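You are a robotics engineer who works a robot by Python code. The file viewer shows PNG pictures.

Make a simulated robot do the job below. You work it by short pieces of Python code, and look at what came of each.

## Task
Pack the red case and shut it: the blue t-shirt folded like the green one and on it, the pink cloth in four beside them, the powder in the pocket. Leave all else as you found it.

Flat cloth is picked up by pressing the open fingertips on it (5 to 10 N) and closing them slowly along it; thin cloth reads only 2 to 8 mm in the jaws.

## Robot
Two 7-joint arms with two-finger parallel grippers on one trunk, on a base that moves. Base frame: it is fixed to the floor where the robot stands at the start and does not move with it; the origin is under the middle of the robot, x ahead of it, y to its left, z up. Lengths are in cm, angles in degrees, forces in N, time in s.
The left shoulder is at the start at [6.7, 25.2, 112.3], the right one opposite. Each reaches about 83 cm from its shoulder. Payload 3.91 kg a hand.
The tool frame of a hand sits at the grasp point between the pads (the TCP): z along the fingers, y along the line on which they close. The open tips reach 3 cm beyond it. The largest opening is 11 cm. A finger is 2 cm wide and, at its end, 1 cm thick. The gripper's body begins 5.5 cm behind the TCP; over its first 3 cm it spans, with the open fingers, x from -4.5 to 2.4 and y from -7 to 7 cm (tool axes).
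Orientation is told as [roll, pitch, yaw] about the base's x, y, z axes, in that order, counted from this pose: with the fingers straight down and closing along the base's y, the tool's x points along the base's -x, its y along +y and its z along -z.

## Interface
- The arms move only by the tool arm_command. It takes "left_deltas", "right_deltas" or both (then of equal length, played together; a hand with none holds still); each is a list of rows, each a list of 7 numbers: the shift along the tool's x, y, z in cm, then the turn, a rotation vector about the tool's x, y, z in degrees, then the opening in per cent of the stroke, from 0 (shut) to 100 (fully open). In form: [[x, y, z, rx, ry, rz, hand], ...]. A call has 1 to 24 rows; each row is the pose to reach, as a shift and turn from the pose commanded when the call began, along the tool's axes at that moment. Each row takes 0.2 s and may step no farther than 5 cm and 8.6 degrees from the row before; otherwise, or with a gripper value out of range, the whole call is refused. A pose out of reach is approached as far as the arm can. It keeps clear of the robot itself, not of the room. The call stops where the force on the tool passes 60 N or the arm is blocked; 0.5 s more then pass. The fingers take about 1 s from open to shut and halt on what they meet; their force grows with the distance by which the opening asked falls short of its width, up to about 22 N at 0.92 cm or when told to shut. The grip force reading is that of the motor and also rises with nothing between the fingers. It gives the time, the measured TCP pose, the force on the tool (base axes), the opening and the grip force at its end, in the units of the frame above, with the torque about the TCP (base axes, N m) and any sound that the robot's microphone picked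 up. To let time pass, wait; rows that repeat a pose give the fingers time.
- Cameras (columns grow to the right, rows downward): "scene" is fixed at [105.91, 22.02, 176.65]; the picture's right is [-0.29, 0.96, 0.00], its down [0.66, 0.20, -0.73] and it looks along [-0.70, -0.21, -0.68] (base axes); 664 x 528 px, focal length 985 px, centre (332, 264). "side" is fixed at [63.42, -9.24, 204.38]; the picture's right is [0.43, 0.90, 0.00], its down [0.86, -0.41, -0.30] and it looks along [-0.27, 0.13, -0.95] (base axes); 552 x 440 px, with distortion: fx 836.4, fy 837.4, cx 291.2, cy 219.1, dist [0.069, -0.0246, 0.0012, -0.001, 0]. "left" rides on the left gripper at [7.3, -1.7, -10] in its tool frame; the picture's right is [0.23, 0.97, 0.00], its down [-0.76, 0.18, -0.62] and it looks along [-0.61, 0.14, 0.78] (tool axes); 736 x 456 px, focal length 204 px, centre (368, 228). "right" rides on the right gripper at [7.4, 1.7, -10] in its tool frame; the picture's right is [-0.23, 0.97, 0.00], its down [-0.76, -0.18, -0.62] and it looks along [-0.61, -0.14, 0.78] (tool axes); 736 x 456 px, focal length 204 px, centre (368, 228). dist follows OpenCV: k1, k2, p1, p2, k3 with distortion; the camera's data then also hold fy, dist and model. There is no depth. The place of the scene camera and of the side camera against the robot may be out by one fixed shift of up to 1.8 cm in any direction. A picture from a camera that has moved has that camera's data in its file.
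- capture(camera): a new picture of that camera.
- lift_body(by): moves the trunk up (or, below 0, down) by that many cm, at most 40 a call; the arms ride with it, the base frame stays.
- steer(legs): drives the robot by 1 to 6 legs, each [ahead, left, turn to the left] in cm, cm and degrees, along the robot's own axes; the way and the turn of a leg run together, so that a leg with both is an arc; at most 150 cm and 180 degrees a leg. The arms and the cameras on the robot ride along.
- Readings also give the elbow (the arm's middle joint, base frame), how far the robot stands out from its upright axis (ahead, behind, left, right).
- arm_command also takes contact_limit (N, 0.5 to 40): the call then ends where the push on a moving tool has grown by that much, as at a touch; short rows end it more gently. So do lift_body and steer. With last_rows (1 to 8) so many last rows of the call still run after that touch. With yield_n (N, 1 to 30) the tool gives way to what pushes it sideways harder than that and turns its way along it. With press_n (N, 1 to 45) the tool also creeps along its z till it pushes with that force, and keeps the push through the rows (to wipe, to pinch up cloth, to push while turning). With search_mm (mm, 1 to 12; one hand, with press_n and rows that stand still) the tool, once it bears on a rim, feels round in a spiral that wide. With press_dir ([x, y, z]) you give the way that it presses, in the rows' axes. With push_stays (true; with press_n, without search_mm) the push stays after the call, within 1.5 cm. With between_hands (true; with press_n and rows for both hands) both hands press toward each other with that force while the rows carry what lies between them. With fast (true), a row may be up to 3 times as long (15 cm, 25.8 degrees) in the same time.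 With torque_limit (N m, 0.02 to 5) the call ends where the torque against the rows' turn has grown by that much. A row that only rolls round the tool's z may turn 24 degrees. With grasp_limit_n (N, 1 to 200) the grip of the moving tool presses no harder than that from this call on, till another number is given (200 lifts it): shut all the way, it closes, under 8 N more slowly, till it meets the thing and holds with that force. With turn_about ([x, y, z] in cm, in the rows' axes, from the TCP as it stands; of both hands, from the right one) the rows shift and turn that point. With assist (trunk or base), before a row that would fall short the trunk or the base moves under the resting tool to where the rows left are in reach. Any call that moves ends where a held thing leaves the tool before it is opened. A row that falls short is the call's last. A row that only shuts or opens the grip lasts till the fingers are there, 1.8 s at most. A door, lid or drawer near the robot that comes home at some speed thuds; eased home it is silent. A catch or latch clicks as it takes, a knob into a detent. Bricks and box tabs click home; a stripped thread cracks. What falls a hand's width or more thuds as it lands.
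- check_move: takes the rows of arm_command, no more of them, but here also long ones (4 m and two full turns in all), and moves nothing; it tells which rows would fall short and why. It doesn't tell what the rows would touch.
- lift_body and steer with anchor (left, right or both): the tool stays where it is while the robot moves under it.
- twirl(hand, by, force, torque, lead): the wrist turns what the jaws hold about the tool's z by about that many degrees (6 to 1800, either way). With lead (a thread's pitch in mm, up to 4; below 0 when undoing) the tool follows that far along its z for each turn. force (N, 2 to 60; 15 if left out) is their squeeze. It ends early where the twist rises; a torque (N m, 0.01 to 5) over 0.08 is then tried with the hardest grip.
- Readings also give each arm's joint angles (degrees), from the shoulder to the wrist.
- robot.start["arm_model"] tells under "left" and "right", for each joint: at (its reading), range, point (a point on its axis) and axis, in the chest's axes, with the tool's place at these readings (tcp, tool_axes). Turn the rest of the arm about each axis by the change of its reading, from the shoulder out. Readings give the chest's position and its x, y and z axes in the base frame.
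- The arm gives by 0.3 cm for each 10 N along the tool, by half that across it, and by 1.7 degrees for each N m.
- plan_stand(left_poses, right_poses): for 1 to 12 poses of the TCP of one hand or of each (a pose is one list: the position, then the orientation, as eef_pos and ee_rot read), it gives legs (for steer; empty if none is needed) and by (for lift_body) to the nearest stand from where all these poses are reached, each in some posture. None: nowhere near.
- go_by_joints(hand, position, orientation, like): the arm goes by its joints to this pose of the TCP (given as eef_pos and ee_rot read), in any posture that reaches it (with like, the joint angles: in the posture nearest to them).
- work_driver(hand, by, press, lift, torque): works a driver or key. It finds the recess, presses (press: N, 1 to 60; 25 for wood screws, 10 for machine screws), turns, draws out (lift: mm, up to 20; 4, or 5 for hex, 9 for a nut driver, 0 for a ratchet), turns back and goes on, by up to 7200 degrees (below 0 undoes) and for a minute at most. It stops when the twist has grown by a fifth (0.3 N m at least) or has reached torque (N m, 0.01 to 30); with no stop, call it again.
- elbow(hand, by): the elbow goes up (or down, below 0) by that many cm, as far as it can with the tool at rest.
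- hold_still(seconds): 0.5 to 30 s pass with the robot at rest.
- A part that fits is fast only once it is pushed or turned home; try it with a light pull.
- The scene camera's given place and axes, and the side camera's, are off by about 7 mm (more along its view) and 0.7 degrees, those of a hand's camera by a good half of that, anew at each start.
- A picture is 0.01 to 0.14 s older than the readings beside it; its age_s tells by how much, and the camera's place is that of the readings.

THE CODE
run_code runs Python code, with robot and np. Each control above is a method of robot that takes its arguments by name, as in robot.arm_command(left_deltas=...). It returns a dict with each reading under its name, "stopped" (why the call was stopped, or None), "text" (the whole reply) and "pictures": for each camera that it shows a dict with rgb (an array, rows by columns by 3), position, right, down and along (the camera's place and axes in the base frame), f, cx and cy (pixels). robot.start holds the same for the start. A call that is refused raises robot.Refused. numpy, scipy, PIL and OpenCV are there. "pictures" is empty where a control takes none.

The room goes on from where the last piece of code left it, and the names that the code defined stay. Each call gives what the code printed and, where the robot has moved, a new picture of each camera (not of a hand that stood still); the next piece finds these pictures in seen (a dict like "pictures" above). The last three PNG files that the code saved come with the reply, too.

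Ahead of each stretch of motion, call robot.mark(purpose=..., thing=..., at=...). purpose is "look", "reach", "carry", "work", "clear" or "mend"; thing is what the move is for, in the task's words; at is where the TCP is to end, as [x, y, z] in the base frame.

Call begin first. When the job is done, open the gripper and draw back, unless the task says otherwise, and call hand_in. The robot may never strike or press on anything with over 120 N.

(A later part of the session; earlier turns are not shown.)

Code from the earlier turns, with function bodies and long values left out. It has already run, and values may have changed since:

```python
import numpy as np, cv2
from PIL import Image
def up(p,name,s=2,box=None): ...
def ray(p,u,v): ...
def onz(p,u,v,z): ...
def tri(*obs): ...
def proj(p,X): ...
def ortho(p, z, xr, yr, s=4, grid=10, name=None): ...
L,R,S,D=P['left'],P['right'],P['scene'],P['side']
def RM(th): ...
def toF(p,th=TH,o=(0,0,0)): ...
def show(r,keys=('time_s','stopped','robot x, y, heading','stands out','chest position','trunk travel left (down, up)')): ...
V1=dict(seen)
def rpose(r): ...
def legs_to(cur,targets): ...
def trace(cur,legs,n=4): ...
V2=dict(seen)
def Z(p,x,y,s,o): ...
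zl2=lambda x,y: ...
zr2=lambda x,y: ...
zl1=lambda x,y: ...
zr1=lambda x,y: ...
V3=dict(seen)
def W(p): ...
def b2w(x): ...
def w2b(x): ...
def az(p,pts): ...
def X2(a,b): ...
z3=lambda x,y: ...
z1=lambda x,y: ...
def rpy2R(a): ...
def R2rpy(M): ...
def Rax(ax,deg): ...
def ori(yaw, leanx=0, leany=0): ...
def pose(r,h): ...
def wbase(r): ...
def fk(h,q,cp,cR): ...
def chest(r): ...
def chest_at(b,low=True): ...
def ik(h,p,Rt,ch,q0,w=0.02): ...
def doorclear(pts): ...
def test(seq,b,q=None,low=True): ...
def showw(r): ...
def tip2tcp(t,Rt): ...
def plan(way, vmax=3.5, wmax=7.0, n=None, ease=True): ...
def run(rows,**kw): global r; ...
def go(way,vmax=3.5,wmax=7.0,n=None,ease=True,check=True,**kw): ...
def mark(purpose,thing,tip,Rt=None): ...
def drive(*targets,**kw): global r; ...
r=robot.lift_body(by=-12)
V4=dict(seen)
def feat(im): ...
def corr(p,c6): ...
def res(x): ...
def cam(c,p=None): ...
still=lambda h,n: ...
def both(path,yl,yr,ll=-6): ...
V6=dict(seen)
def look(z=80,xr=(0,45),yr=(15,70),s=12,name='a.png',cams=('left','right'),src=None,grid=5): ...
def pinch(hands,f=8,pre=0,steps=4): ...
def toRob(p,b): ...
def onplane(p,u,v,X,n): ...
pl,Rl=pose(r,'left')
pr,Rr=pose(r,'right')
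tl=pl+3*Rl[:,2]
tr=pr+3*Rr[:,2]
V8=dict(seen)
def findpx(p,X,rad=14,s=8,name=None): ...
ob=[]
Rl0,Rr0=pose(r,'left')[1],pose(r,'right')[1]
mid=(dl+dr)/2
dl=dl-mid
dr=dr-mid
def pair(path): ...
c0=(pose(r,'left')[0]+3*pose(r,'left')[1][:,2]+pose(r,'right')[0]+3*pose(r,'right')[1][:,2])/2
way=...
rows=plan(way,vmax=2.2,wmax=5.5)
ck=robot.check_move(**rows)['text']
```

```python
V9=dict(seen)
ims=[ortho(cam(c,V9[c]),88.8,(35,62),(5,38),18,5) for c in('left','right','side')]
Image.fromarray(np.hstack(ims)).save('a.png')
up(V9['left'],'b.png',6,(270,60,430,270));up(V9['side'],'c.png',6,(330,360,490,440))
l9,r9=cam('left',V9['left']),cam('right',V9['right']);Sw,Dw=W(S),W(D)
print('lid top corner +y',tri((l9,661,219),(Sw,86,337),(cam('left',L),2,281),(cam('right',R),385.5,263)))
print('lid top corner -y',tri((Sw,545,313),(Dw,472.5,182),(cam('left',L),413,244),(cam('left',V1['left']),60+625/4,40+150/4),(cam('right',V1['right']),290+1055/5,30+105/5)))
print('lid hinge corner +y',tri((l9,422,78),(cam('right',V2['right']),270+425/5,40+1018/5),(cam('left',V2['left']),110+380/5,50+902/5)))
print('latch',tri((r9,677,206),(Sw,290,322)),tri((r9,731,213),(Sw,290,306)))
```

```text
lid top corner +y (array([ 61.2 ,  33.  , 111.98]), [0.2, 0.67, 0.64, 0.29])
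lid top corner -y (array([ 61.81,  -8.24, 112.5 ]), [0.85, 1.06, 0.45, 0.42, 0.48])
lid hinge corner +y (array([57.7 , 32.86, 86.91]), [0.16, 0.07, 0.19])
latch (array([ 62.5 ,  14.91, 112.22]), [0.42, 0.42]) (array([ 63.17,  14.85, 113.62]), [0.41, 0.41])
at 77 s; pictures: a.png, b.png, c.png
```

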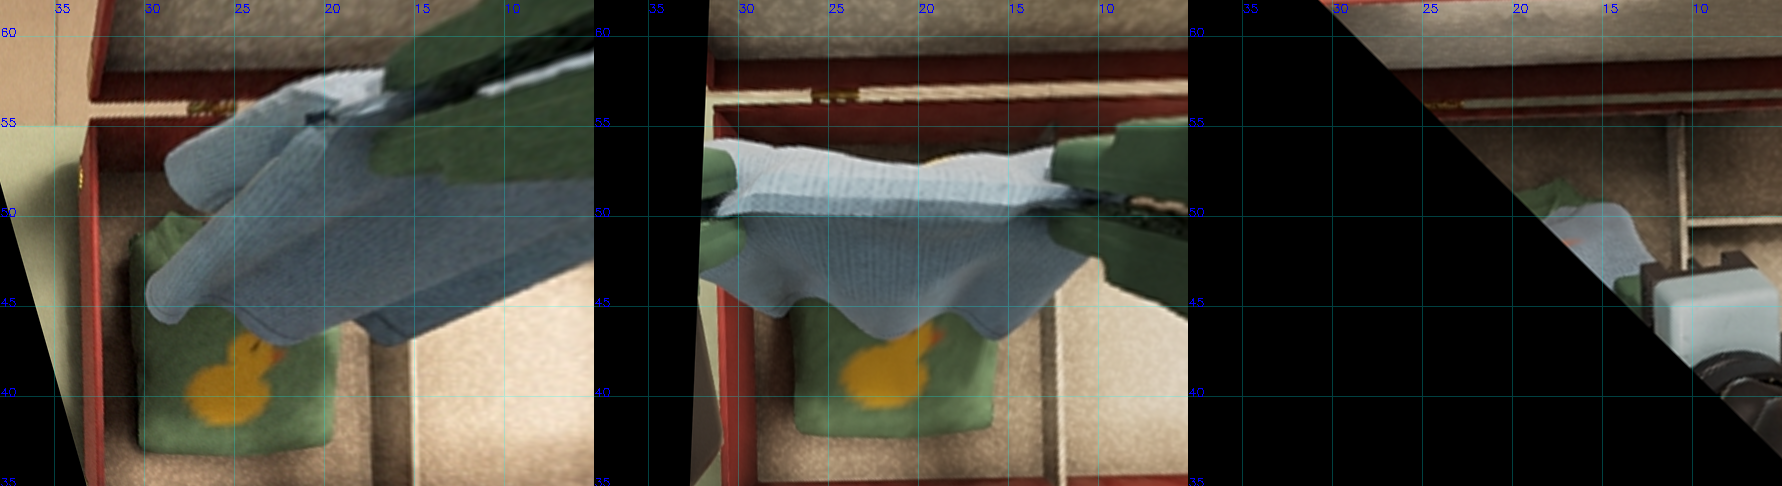

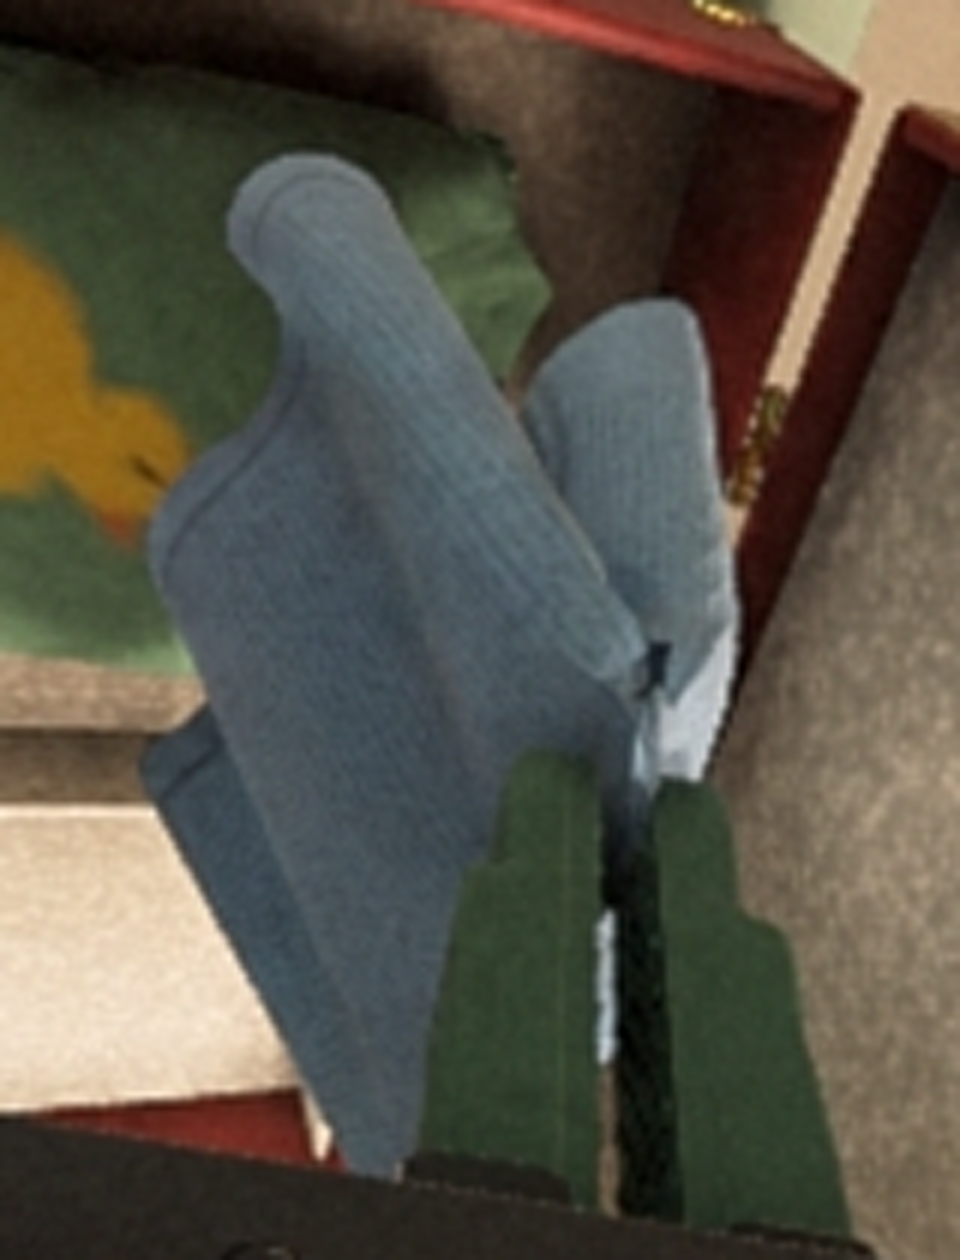

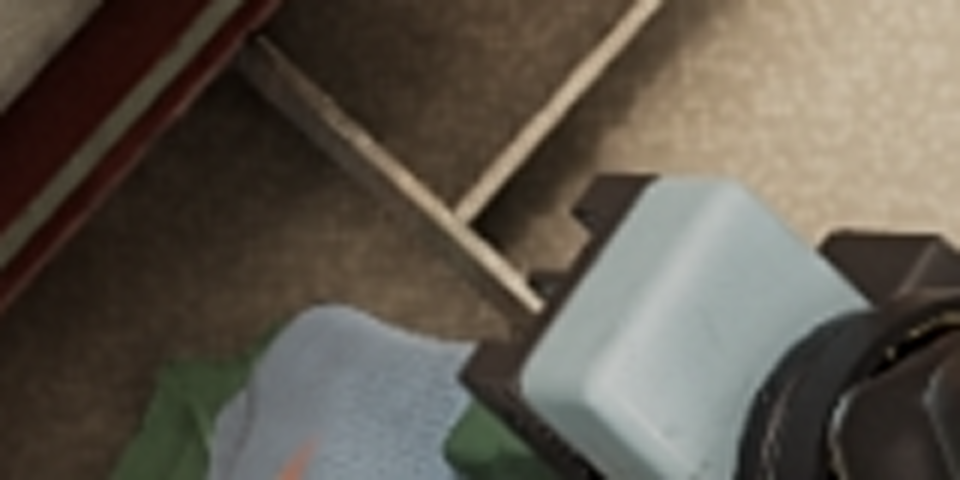

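```python
mark('carry','blue t-shirt',[45,26.9,92])
way=pair([([50,21.5,101],-87,-25,0),([52.4,21.5,96.8],-87,-28,0),([49,21.5,94.6],-87,-28,0),([45,21.5,92],-87,-28,0)])
rows=plan(way,vmax=1.3,wmax=4);print(len(rows['left_deltas']));ck=robot.check_move(**rows)['text'];print(ck)
if 'every row is in reach' in ck:
    run(rows);look(82.5,(30,62),(5,38),16,cams=('left','right','side'))
```

```text
16
every row is in reach
t 81.0 stopped None base [-13.   22.    0.2]
left [43.33 27.41 94.53] tip [44.73 27.04 91.9 ] [ 27.9  -7.7 -90.3] F [-0.3 -0.1  0.4] gap 0.49 22.1 elb [ 25.  59. 113.] [119.2, 25.6, -93.3, 103.1, 64.0, -74.6, -6.8]
right [43.92 15.53 94.72] tip [45.29 16.05 92.1 ] [ 28.4   7.4 -82.8] F [ 0.2 -0.2  0.3] gap 0.44 22.1 elb [ 24. -16. 118.] [130.6, 27.0, -107.3, 103.4, -108.2, 60.7, -11.5]
  > left joints allow a turn about the tool's z of: [170.0, -240.0]
  > right joints allow a turn about the tool's z of: [230.0, -160.0]
at 81 s; pictures: scene, right, left, side, a.png
```

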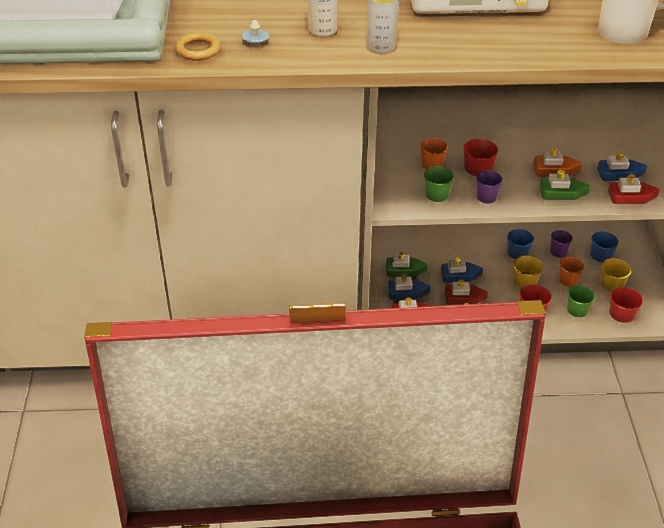

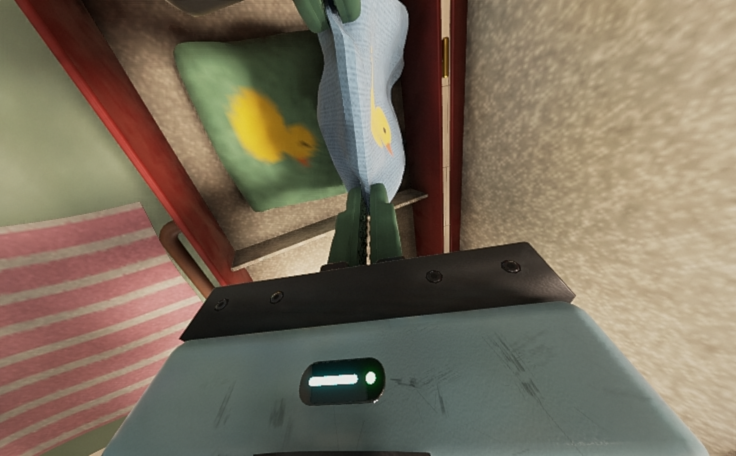

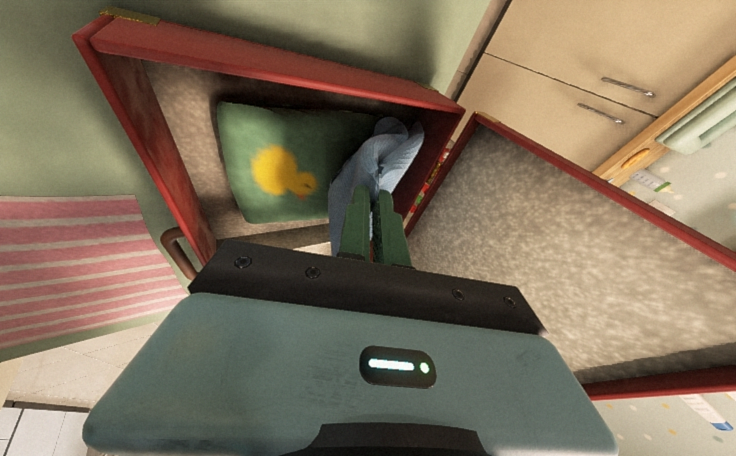

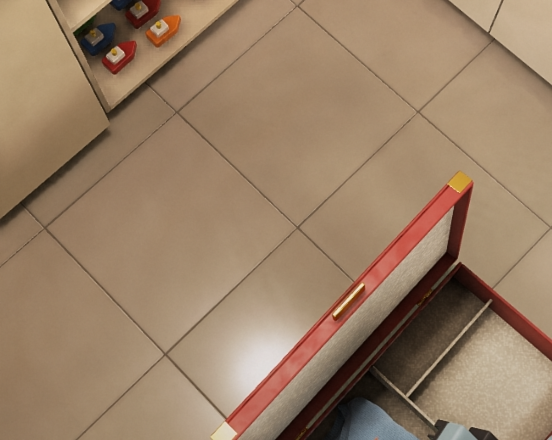

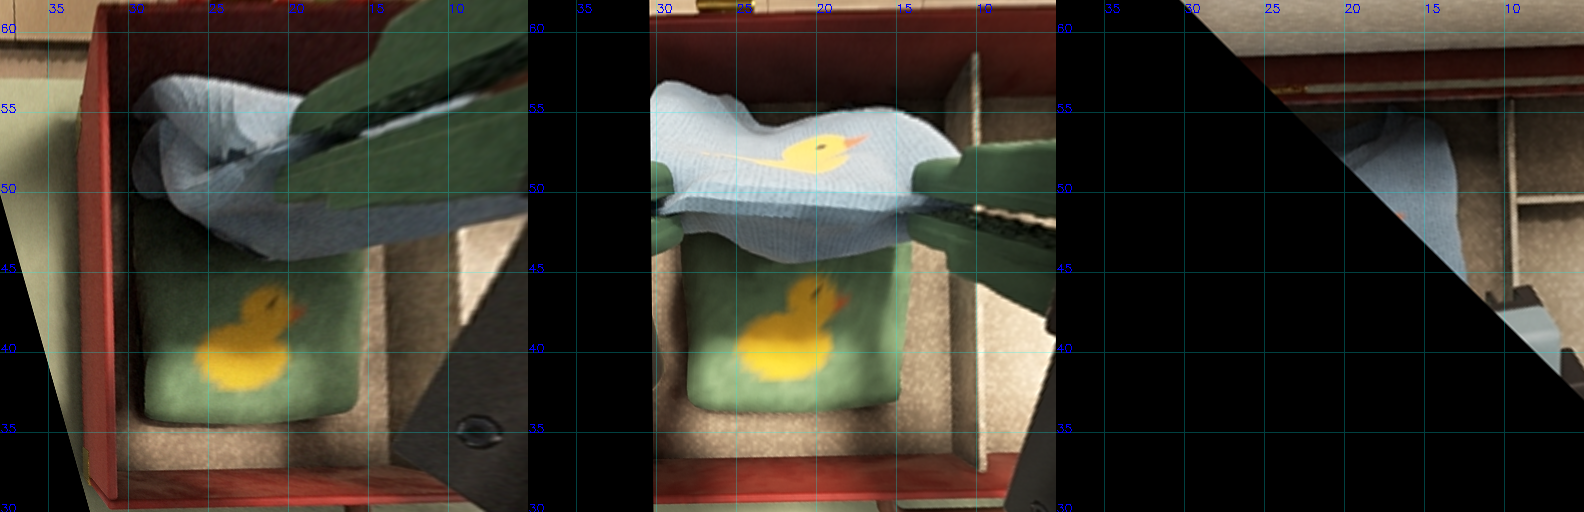

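```python
mark('carry','blue t-shirt',[37,26.9,83.8])
way=pair([([41,21.5,88.7],-87.5,-28,0),([38.2,21.5,85.8],-88,-28,0),([37.0,21.5,83.8],-88,-28,0)])
rows=plan(way,vmax=1.3,wmax=4);print(len(rows['left_deltas']));ck=robot.check_move(**rows)['text'];print(ck)
if 'every row is in reach' in ck:
    run(rows);look(83,(30,62),(5,38),16,cams=('left','right','side'))
```

```text
11
every row is in reach
t 83.9 stopped None base [-13.   22.    0.2]
left [35.44 27.32 86.34] tip [36.83 26.95 83.71] [ 27.8  -6.9 -91.8] F [-0.4 -0.1  0.7] gap 0.49 22.1 elb [ 24.  60. 109.] [112.5, 27.1, -100.9, 116.9, 50.7, -75.1, 7.2]
right [35.78 15.6  86.55] tip [37.17 16.09 83.93] [ 28.5   7.3 -83.7] F [0.5 0.  0.6] gap 0.44 21.9 elb [ 24. -16. 114.] [123.4, 28.0, -112.9, 118.4, -126.9, 63.3, 8.8]
  > left joints allow a turn about the tool's z of: [210.0, -240.0]
  > right joints allow a turn about the tool's z of: [220.0, -210.0]
at 84 s; pictures: scene, right, left, side, a.png
```

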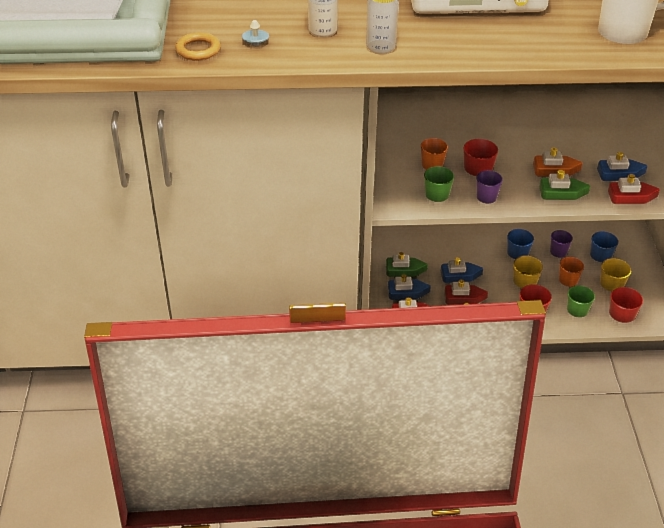

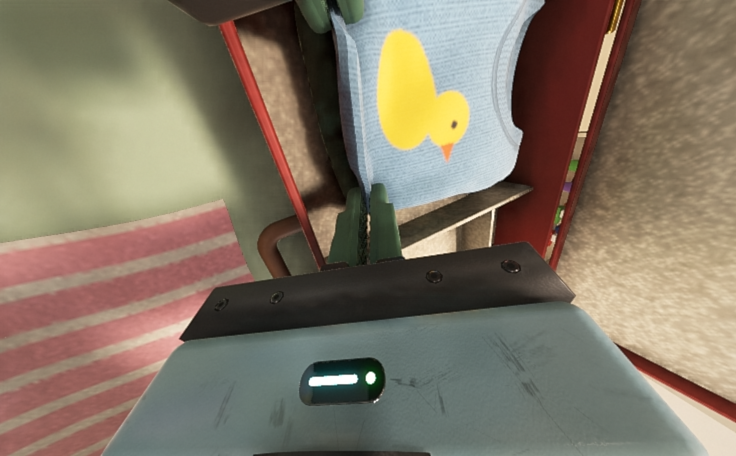

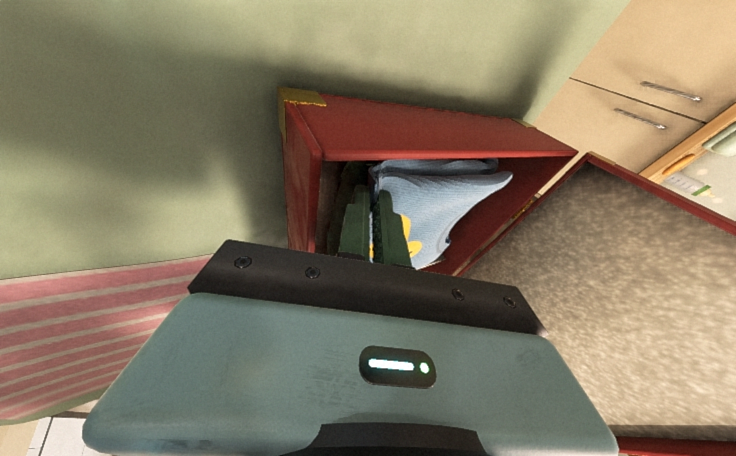

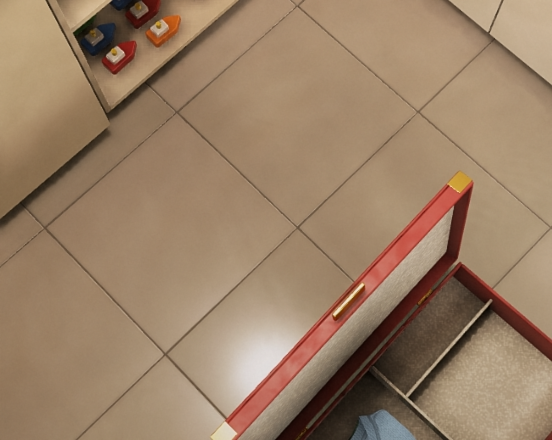

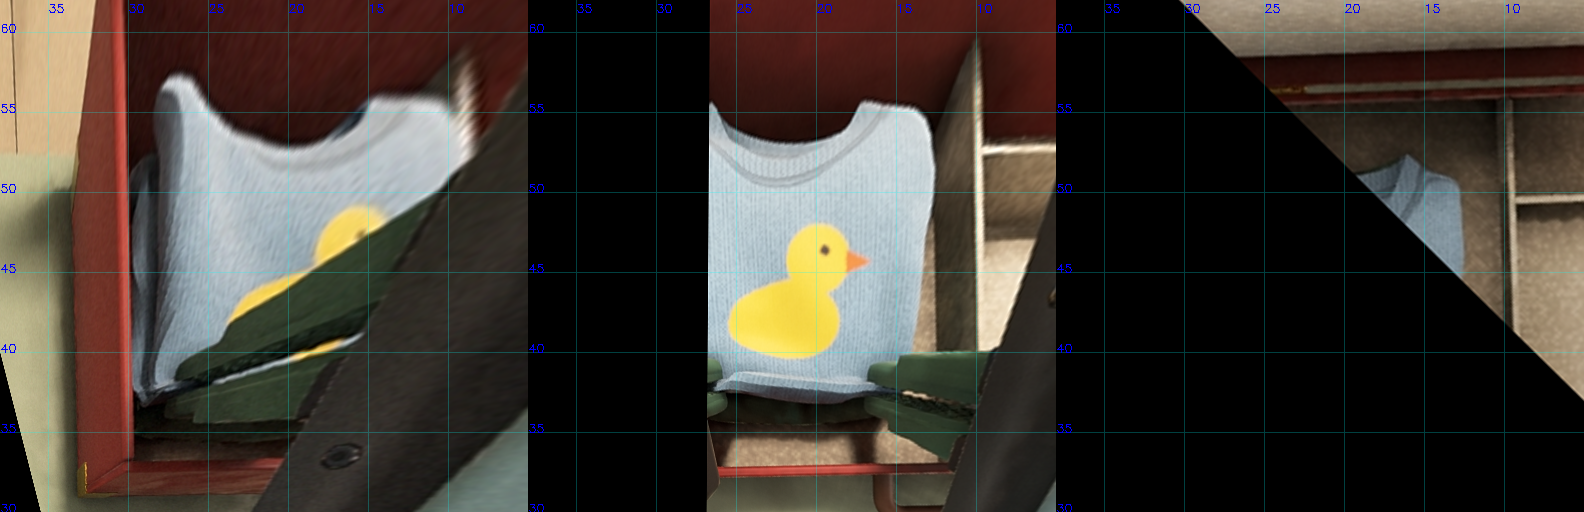

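```python
mark('clear','blue t-shirt',[34,29,97])
go(pair([([36.9,21.5,83.3],-88,-28,0)]),n=1,check=False)
go(pair([([36.9,21.5,83.3],-88,-28,2.0)]),n=1,check=False)
w=pair([([35.6,21.5,86.3],-88,-24,2.3)])
way={'left':w['left']+[([34,28,92],ori(-75,-18,5),3.5),([32,30,100],ori(-45,-12,0),4.5)],'right':w['right']+[([34,14,92],ori(-75,-18,-8),3.5),([31,8,100],ori(-45,-12,0),4.5)]}
rows=plan(way,vmax=3);print(len(rows['left_deltas']));ck=robot.check_move(**rows)['text'];print(ck)
if 'every row is in reach' in ck:
    run(rows);look(83.5,(30,62),(5,38),16,cams=('left','right','side'))
```

```text
rows 1
t 84.8 stopped None base [-13.   22.    0.2]
left [35.26 27.33 85.95] tip [36.68 26.98 83.33] [ 28.4  -6.9 -91.4] F [0.2 0.  2. ] gap 0.51 21.4 elb [ 24.  60. 108.] [112.0, 26.9, -101.3, 117.2, 49.2, -75.4, 8.5]
right [35.68 15.53 86.17] tip [37.05 16.06 83.55] [ 28.2   8.  -83.7] F [0.2 0.2 2.9] gap 0.44 22.2 elb [ 24. -16. 114.] [122.8, 28.5, -112.9, 118.3, -127.3, 62.5, 8.7]
  > left joints allow a turn about the tool's z of: [220.0, -240.0]
  > right joints allow a turn about the tool's z of: [220.0, -210.0]
rows 1
t 85.5 stopped None base [-13.   22.    0.2]
left [35.34 27.35 85.72] tip [36.73 26.97 83.09] [ 27.8  -7.4 -91.8] F [-0.7 -0.1  0.4] gap 2.01 0.1 elb [ 24.  60. 108.] [111.7, 27.4, -101.2, 116.9, 49.6, -74.4, 7.6]
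right [35.74 15.55 85.94] tip [37.11 16.05 83.32] [ 28.1   7.5 -83.7] F [2.3 0.2 2.6] gap 1.89 0.0 elb [ 24. -16. 114.] [122.6, 28.1, -113.0, 118.0, -127.3, 62.8, 8.7]
  > left joints allow a turn about the tool's z of: [220.0, -240.0]
  > right joints allow a turn about the tool's z of: [220.0, -210.0]
10
every row is in reach
t 88.1 stopped None base [-13.   22.    0.2]
left [ 31.39  29.96 103.  ] tip [ 32.01  29.97 100.06] [  8.6  -8.3 -45.4] F [0.1 0.2 0.2] gap 4.4 0.2 elb [ 24.  60. 117.] [125.7, 27.8, -81.9, 115.6, 89.4, -97.2, 42.5]
right [ 30.24   8.06 102.92] tip [30.87  8.04 99.99] [  8.5  -8.8 -45.5] F [ 0.2 -0.2  0.3] gap 4.42 0.1 elb [ 19. -22. 125.] [145.2, 38.7, -103.1, 123.3, -82.1, 80.9, -52.5]
  > left joints allow a turn about the tool's z of: [210.0, -130.0]
  > right joints allow a turn about the tool's z of: [230.0, -120.0]
at 88 s; pictures: scene, right, left, side, a.png
```

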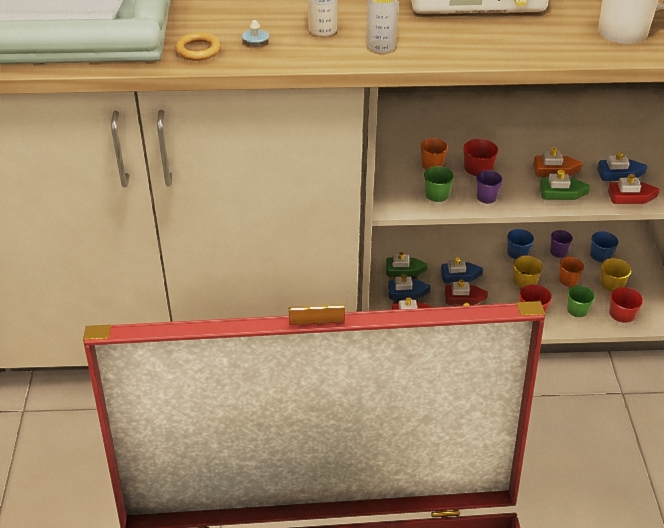

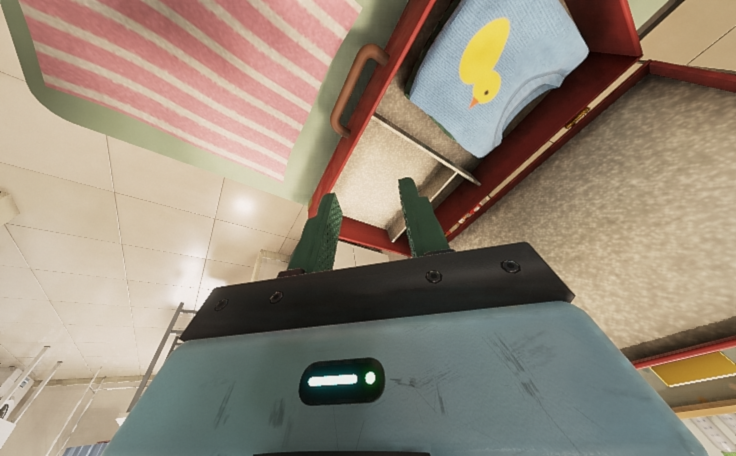

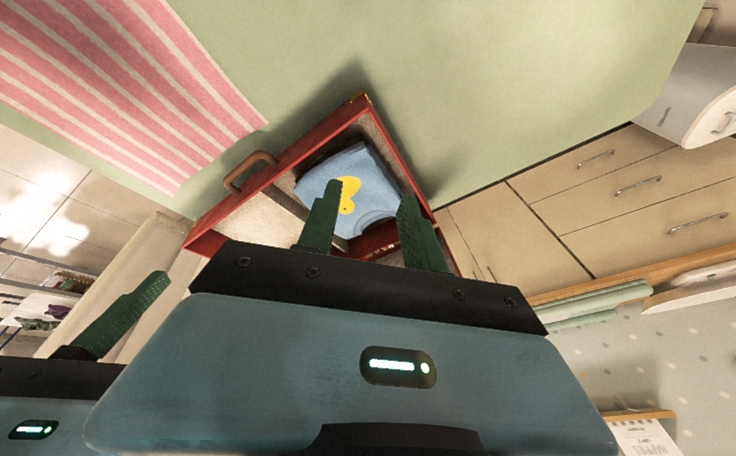

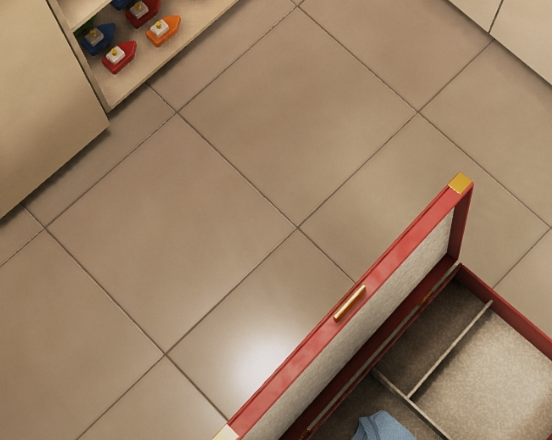

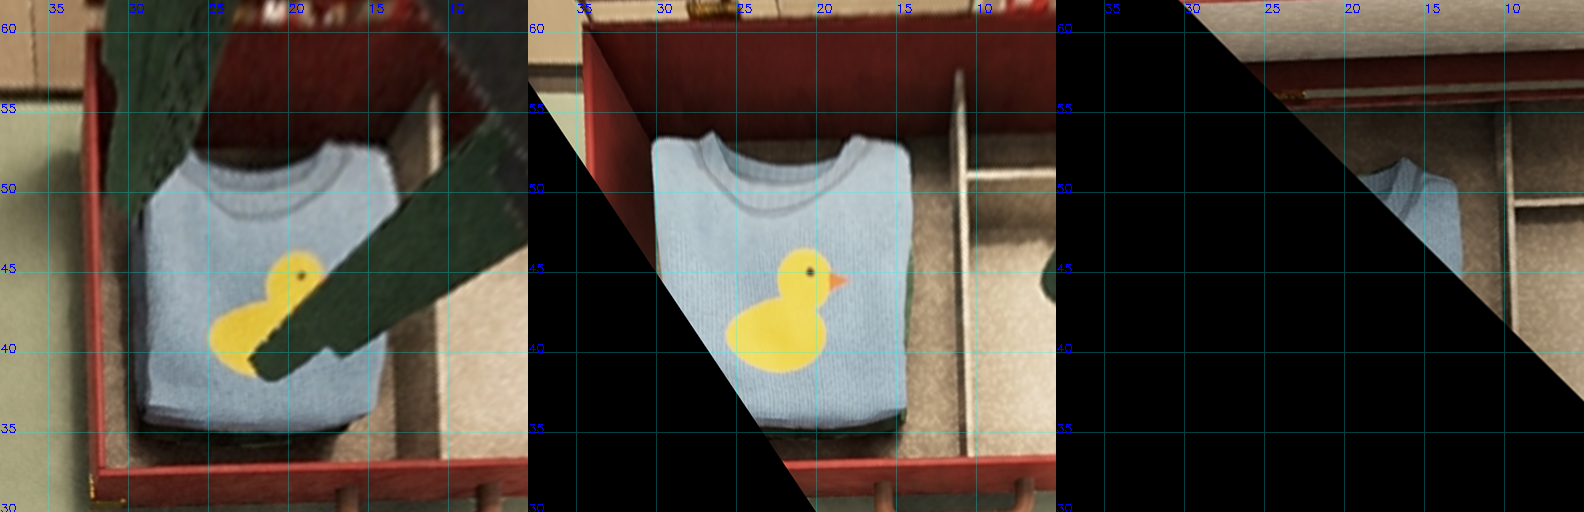

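```python
V10=dict(seen)
ims=[ortho(cam(c,p),80,(-3,35),(-13,25),14,5) for c,p in(('right',V8['right']),('left',V3['left']),('right',V10['right']))]
Image.fromarray(np.hstack(ims)).save('a.png')
def S_(t,Rt): return (tip2tcp(t,Rt),Rt)
seq=[('pinch',S_([14.3,17.2,80],ori(-90)),S_([14.3,-3.4,80],ori(-90))),
('up',S_([25,17.2,93],ori(-90,-20)),S_([25,-3.4,93],ori(-90,-20))),
('end',S_([14,17.2,81],ori(-90,-28)),S_([14,-3.4,81],ori(-90,-28))),
('out',S_([12.5,17.2,84],ori(-90,-20)),S_([12.5,-3.4,84],ori(-90,-20))),
('mid',S_([13.7,7,80],ori(0,-11)),S_([22.6,7,80],ori(0,14))),
('midup',S_([13.7,7,99],ori(0,-11)),S_([22.6,7,99],ori(0,14))),
('case',S_([47,5.7,93],ori(-90,-25,11)),S_([47,-3.2,93],ori(-90,-25,-14))),
('case2',S_([37.5,5.7,82],ori(-90,-20,11)),S_([37.5,-3.2,82],ori(-90,-20,-14)))]
q={h:np.array(r[h+'_joint angles']) for h in('left','right')}
for b in[(-19,3,0),(-21,2,0),(-18,0,0)]: test(seq,b,q)
```

```text
(-19, 3, 0)
pinch | [ 108   41 -102  134   72  -82    6] e0.0 elb[ 14  48 107] door 31.4 | [ 118   23 -110  127 -103   74   16] e0.0 elb[ 19 -32 111]
up | [123  41 -93 132  73 -88   1] e0.0 elb[ 15  48 115] door 31.1 | [ 133   25 -102  124 -102   81   11] e0.0 elb[ 18 -34 120]
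end | [ 112   30 -118  144   39  -91   31] e2.7 elb[ 17  43 108] door 36.3 | [ 115   14 -116  140 -134   94   42] e0.0 elb[ 20 -28 109]
out | [ 125   30 -117  144   59  -81   30] e3.3 elb[ 18  42 115] door 36.7 | [ 118   17 -108  142 -121   91   37] e0.0 elb[ 20 -29 111]
mid | [ 104   19 -100  131   60  -92  113] e0.0 elb[ 19  36 104] door 42.7 | [ 104    6  -91   86  -90   89 -100] e0.0 elb[ 20 -23 104]
midup | [ 123   18  -77  132   93 -102  114] e0.0 elb[ 20  36 116] door 43.4 | [120   5 -79  88 -74 103 -94] e0.0 elb[ 21 -22 114]
case | [120  17 -93  78  76 -67 -28] e0.0 elb[ 20  35 113] door 43.7 | [ 108   23  -75   82 -113   74  -35] e0.0 elb[ 19 -32 108]
case2 | [111  23 -98  96  65 -64 -12] e0.0 elb[ 19  38 108] door 40.8 | [  97   30  -80  100 -122   72  -22] e0.0 elb[ 16 -36 102]
(-21, 2, 0)
pinch | [ 109   42 -101  131   73  -81    1] e0.0 elb[ 12  47 107] door 31.7 | [ 119   21 -110  122 -100   73   13] e0.0 elb[ 18 -33 112]
up | [123  43 -93 128  73 -87  -4] e0.0 elb[ 12  48 114] door 31.6 | [ 134   23 -103  119 -101   79    8] e0.0 elb[ 16 -34 120]
end | [ 108   38 -112  144   37  -91   22] e1.7 elb[ 13  45 106] door 33.7 | [ 117   14 -116  137 -133   91   39] e0.0 elb[ 19 -29 110]
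out | [ 117   38 -109  144   56  -86   20] e2.3 elb[ 14  45 111] door 33.6 | [ 119   17 -108  138 -119   88   34] e0.0 elb[ 18 -30 112]
mid | [ 96  23 -92 129  57 -98 104] e0.0 elb[ 15  37 100] door 41.7 | [ 104    3  -91   79  -89   89 -104] e0.0 elb[ 18 -22 104]
midup | [ 115   19  -70  131   89 -110  109] e0.0 elb[ 18  35 112] door 43.7 | [121   3 -79  81 -75 103 -98] e0.0 elb[ 19 -22 114]
case | [116  17 -87  73  73 -69 -34] e0.0 elb[ 18  34 111] door 45.2 | [ 110   19  -76   75 -112   72  -38] e0.0 elb[ 18 -32 108]
case2 | [107  23 -92  92  64 -67 -18] e0.0 elb[ 17  38 106] door 41.5 | [  99   27  -81   94 -120   70  -24] e0.0 elb[ 15 -35 102]
(-18, 0, 0)
pinch | [ 108   47 -103  138   71  -82    3] e0.0 elb[ 13  48 107] door 31.5 | [ 117   17 -109  124 -102   75   19] e0.0 elb[ 21 -32 111]
up | [124  48 -93 135  73 -87  -2] e0.0 elb[ 13  48 115] door 31.3 | [ 133   19 -101  122 -101   82   14] e0.0 elb[ 20 -33 120]
end | [ 114   35 -122  144   37  -87   29] e4.6 elb[ 17  42 109] door 36.9 | [ 116    7 -116  137 -131   94   46] e0.0 elb[ 22 -26 110]
out | [ 130   33 -124  144   59  -75   27] e5.3 elb[ 18  41 117] door 37.8 | [ 118   10 -108  139 -118   91   41] e0.0 elb[ 22 -28 112]
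mid | [ 109   23 -106  136   60  -87  116] e0.0 elb[ 20  36 107] door 43.4 | [104   1 -91  83 -90  89 -98] e0.0 elb[ 21 -23 104]
midup | [129  24 -81 138  97 -96 114] e0.0 elb[ 20  36 119] door 42.9 | [120   1 -78  85 -75 103 -93] e0.0 elb[ 22 -23 114]
case | [123  23 -97  84  78 -64 -27] e0.0 elb[ 20  35 115] door 43.7 | [ 108   19  -75   83 -116   76  -32] e0.0 elb[ 21 -34 107]
case2 | [ 114   27 -102  101   66  -62  -11] e0.0 elb[ 19  38 110] door 41.1 | [  96   25  -80  100 -124   74  -19] e0.0 elb[ 18 -37 101]
at 88 s; pictures: a.png
```

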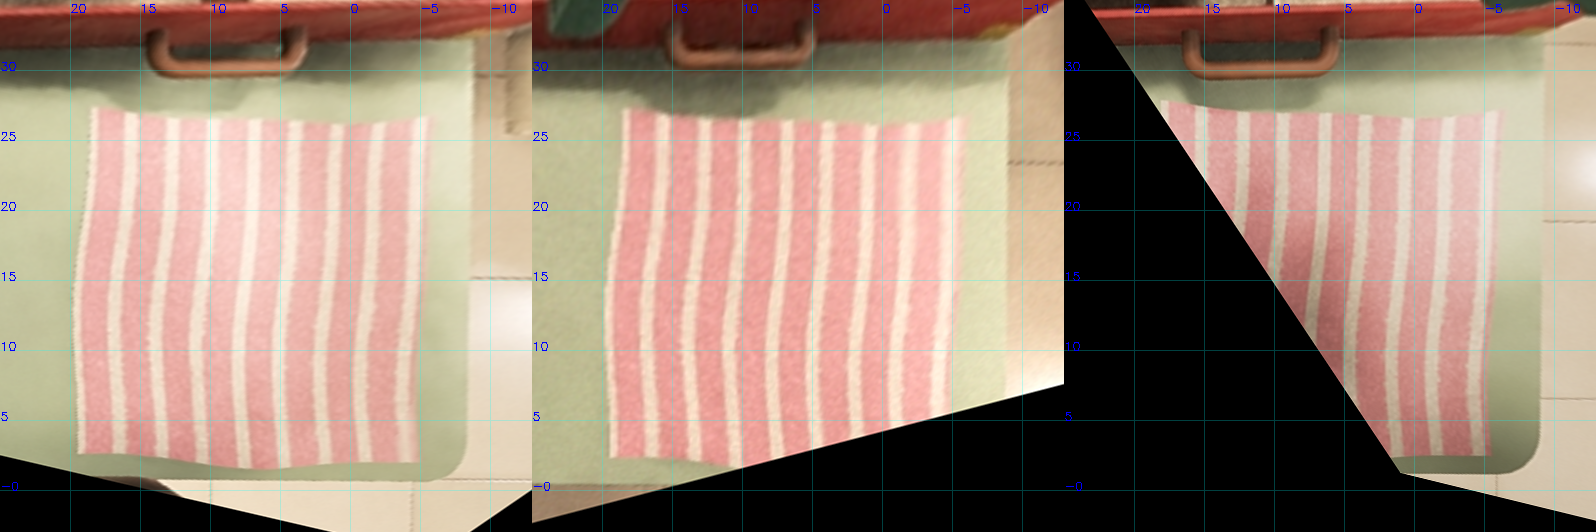

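```python
mark('reach','pink cloth',[14.85,17.5,80])
drive((-22,3,0))
way={'left':[([16.5,16.5,89],ori(-80,-2),4.0),([14.85,17.5,80.7],ori(-90),4.0)],'right':[([16,-4.5,89],ori(-80,-2),4.0),([14.3,-3.2,80.8],ori(-90),4.0)]}
rows=plan(way,vmax=3.2);print(len(rows['left_deltas']));ck=robot.check_move(**rows)['text'];print(ck)
if 'every row is in reach' in ck:
    run(rows);run({'left_deltas':still('left',5),'right_deltas':still('right',5)},press_n=7)
    look(80,(-3,35),(-13,25),16)
```

```text
t 91.4 stopped stopped in leg 1: the robot was blocked (the scanner: something stands in the base's way); the commanded pose is now the measured one base [-15.1  18.2   0.2]
left [ 29.56  26.05 102.97] tip [ 30.18  26.06 100.04] [  8.6  -8.4 -45.5] F [-0.4  0.1  0. ] gap 4.4 0.1 elb [ 22.  56. 117.] [125.7, 27.9, -81.9, 115.6, 89.3, -97.2, 42.5]
right [ 28.42   4.13 102.91] tip [29.05  4.12 99.98] [  8.6  -8.8 -45.6] F [ 0.3 -0.4  0.3] gap 4.42 0.0 elb [ 17. -26. 124.] [145.2, 38.7, -103.2, 123.3, -82.1, 80.9, -52.4]
  > stops so far: 1
  > stopped in leg 1: the robot was blocked (the scanner: something stands in the base's way); the commanded pose is now the measured one
11
right hand would fall short: row 6, 7, 8, 9, 10, 11 (row 6: joint 4 at its end (1 is at the shoulder); short by 1.9 cm and 4.0 degrees; the last pose is in reach with the trunk moved by 5.0 cm; with assist the robot looks for a place from which the rows are in reach)
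at 91 s; pictures: scene, right, left, side
```

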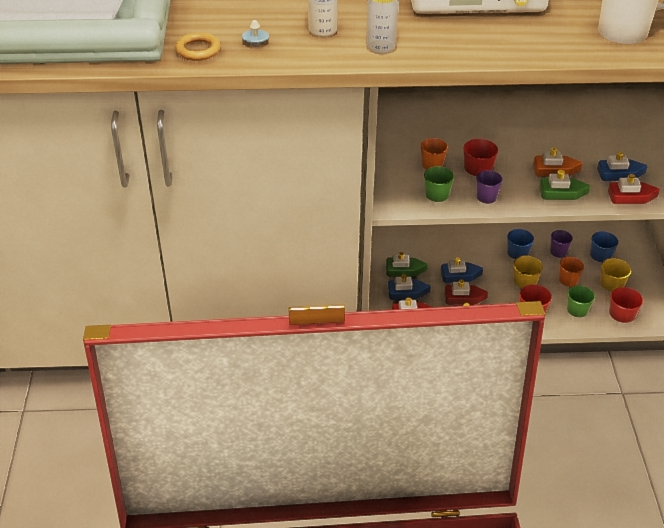

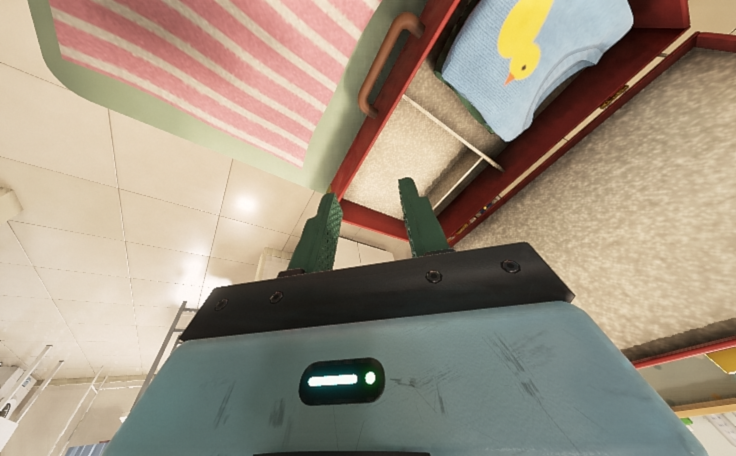

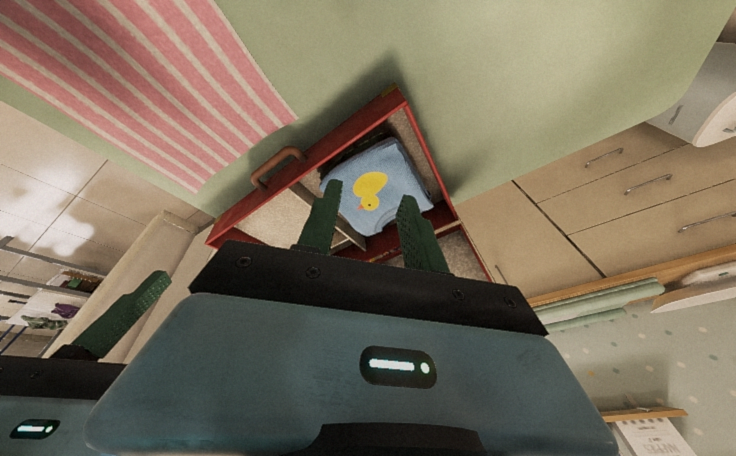

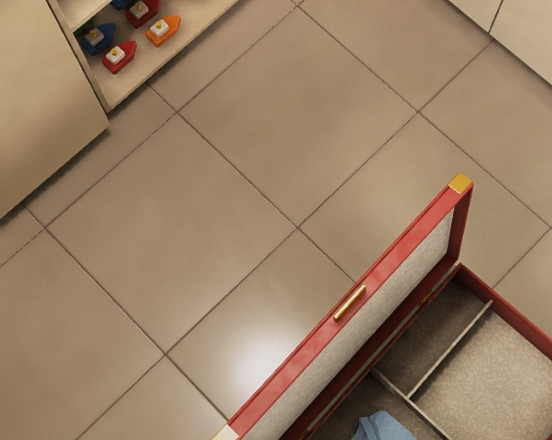

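```python
mark('reach','pink cloth',[14.85,17.5,80])
drive((-23.5,16,0),(-24,5,0))
way={'left':[([16.5,16.5,89],ori(-80,-2),4.0),([14.85,17.5,80.7],ori(-90),4.0)],'right':[([16,-4.5,89],ori(-80,-2),4.0),([14.3,-3.2,80.8],ori(-90),4.0)]}
rows=plan(way,vmax=3.2);print(len(rows['left_deltas']));ck=robot.check_move(**rows)['text'];print(ck)
if r['stopped'] is None and 'every row is in reach' in ck:
    run(rows);run({'left_deltas':still('left',5),'right_deltas':still('right',5)},press_n=7)
    look(80,(-3,35),(-13,25),16)
```

```text
t 93.9 stopped None base [-24.    5.2   0. ]
left [ 20.74  12.85 102.96] tip [ 21.36  12.85 100.02] [  8.5  -8.4 -45.6] F [0.1 0.6 0. ] gap 4.4 0.0 elb [ 13.  43. 117.] [125.7, 27.9, -81.9, 115.6, 89.3, -97.2, 42.5]
right [ 19.53  -9.04 102.89] tip [20.17 -9.05 99.96] [  8.5  -8.8 -45.7] F [ 0.  -0.2  0. ] gap 4.42 0.1 elb [  8. -39. 124.] [145.2, 38.7, -103.2, 123.3, -82.1, 80.8, -52.4]
  > stops so far: 1
10
every row is in reach
t 96.3 stopped None base [-24.    5.1   0. ]
left [14.85 17.37 83.7 ] tip [14.86 17.37 80.7 ] [  0.2  -0.1 -90.1] F [-0.1 -0.2 -0.1] gap 4.11 0.1 elb [ 11.  48. 106.] [106.8, 37.1, -95.4, 123.7, 75.4, -84.9, -2.4]
right [14.28 -3.27 83.8 ] tip [14.28 -3.26 80.8 ] [  0.1   0.1 -90. ] F [-0.  -0.6  0.4] gap 4.11 0.1 elb [ 14. -32. 115.] [126.4, 24.4, -116.1, 120.9, -95.4, 66.7, 6.0]
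  > left joints allow a turn about the tool's z of: [170.0, -180.0]
  > right joints allow a turn about the tool's z of: [170.0, -170.0]
  > stops so far: 1
t 97.7 stopped None base [-24.    5.1   0. ]
left [14.81 17.39 82.81] tip [14.8  17.39 79.81] [ -0.3   0.  -90. ] F [-1.6  0.9  9.7] gap 3.83 0.4 elb [ 11.  48. 106.] [105.8, 36.9, -95.8, 122.7, 74.7, -84.3, -2.9]
right [14.21 -3.27 83.05] tip [14.22 -3.27 80.05] [  0.1   0.  -90. ] F [-0.1 -1.   8.7] gap 3.86 0.8 elb [ 14. -31. 115.] [125.4, 24.1, -116.6, 120.5, -96.6, 66.4, 6.1]
  > left joints allow a turn about the tool's z of: [170.0, -180.0]
  > right joints allow a turn about the tool's z of: [170.0, -180.0]
  > stops so far: 1
at 98 s; pictures: scene, right, left, side, a.png
```

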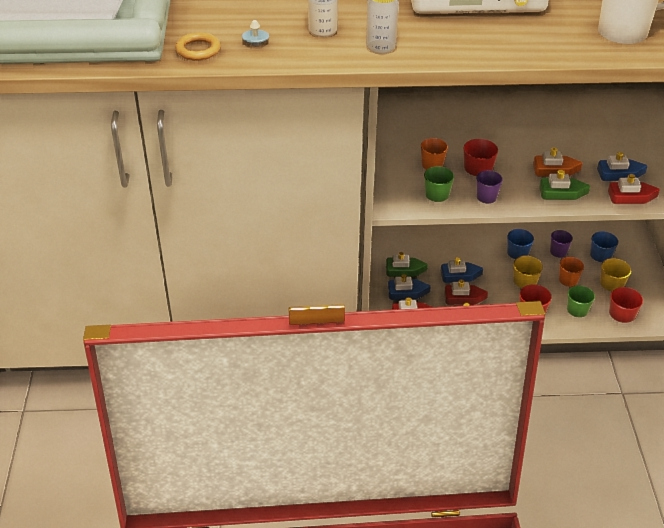

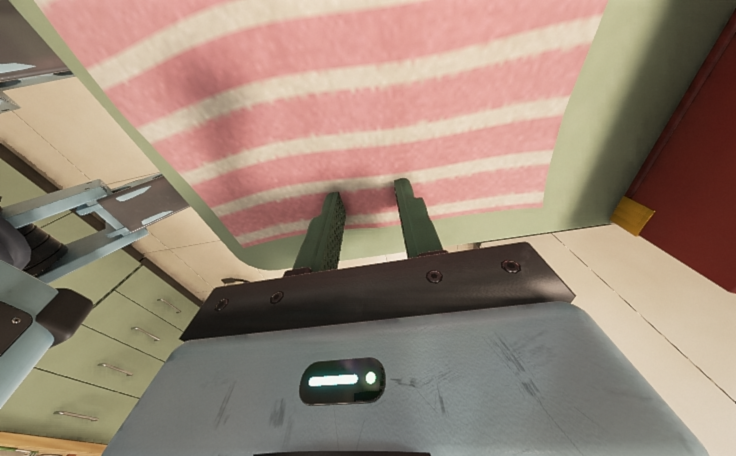

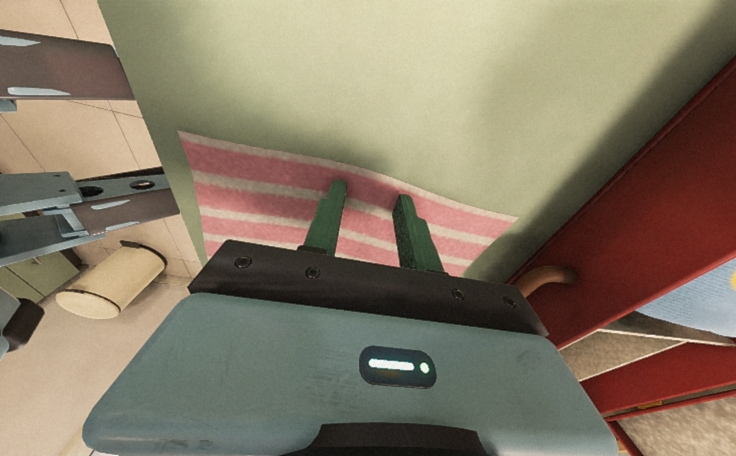

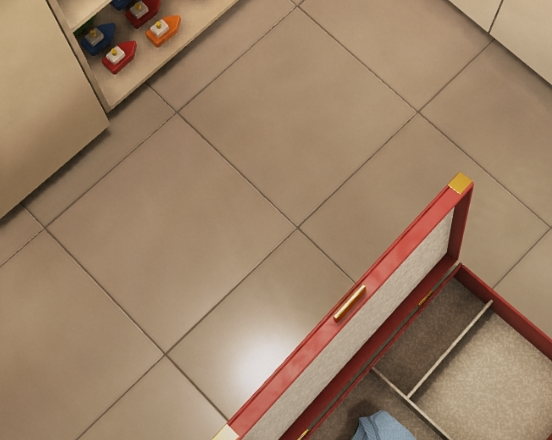

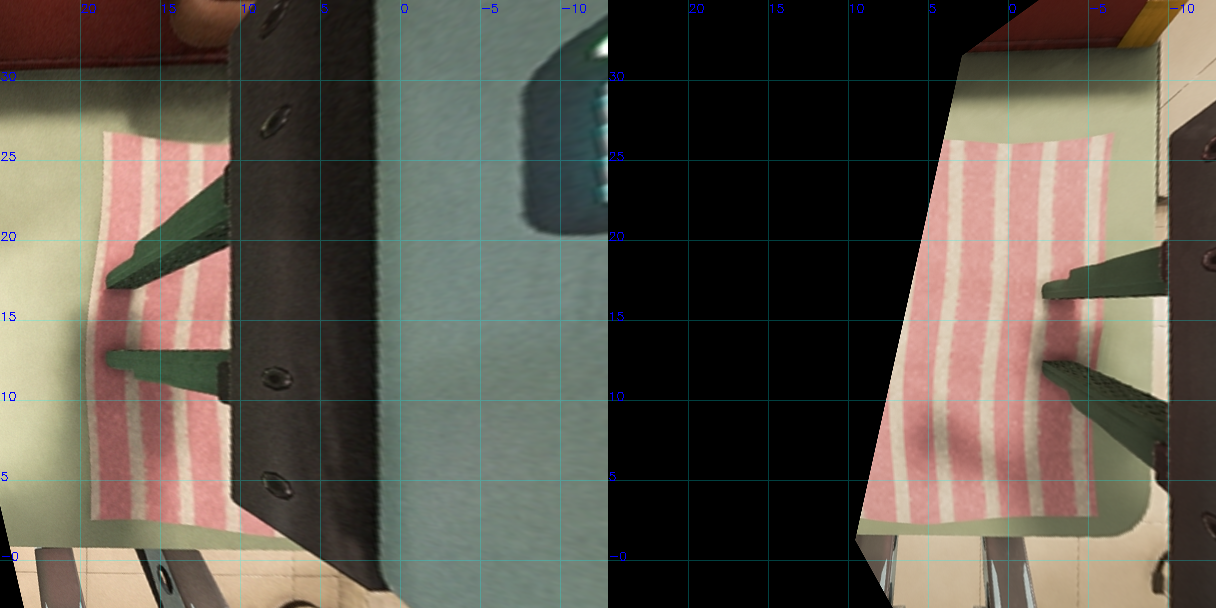

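```python
mark('work','pink cloth',[25,17.4,92.5])
pinch(['left','right'],f=7)
def both2(path): return {'left':[([x+.25,17.45,z],ori(-90,t),g) for x,z,t,g in path],'right':[([x-.25,-3.35,z],ori(-90,t),g) for x,z,t,g in path]}
if r['left_finger_gap']>.12 and r['right_finger_gap']>.12:
    go(both2([(14.5,83,0,0),(16,90,-5,0),(21,92.8,-14,0),(25.8,92,-22,0)]),vmax=1.8)
```

```text
t 101.7 stopped None base [-24.    5.1   0. ]
left [14.8  17.39 82.81] tip [14.8  17.39 79.81] [ -0.1   0.  -90. ] F [-0.7 -0.9  7.5] gap 0.2 22.2 elb [ 11.  48. 106.] [105.7, 36.9, -95.7, 123.0, 74.4, -84.5, -2.7]
right [14.22 -3.24 83.06] tip [14.24 -3.24 80.06] [  0.3  -0.1 -90. ] F [0.1 1.3 5.6] gap 0.2 22.2 elb [ 14. -31. 115.] [125.4, 24.0, -116.5, 120.5, -96.7, 66.5, 6.3]
  > left joints allow a turn about the tool's z of: [170.0, -180.0]
  > right joints allow a turn about the tool's z of: [170.0, -180.0]
  > stops so far: 1
rows 14
check: every row is in reach
t 104.8 stopped None base [-24.    5.1   0. ]
left [24.91 17.43 94.52] tip [26.04 17.43 91.74] [ 22.2  -0.1 -90.2] F [-0.3 -1.4  0.3] gap 0.2 22.2 elb [ 11.  48. 112.] [117.3, 36.8, -89.6, 120.4, 67.5, -87.7, -6.3]
right [24.63 -3.42 94.48] tip [25.74 -3.41 91.69] [ 21.7   0.3 -90.3] F [0.  1.3 0.2] gap 0.19 22.1 elb [ 13. -32. 122.] [137.8, 25.9, -112.2, 117.1, -102.5, 70.3, 4.0]
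  > left joints allow a turn about the tool's z of: [170.0, -190.0]
  > right joints allow a turn about the tool's z of: [170.0, -180.0]
  > stops so far: 1
at 105 s; pictures: scene, right, left, side
```

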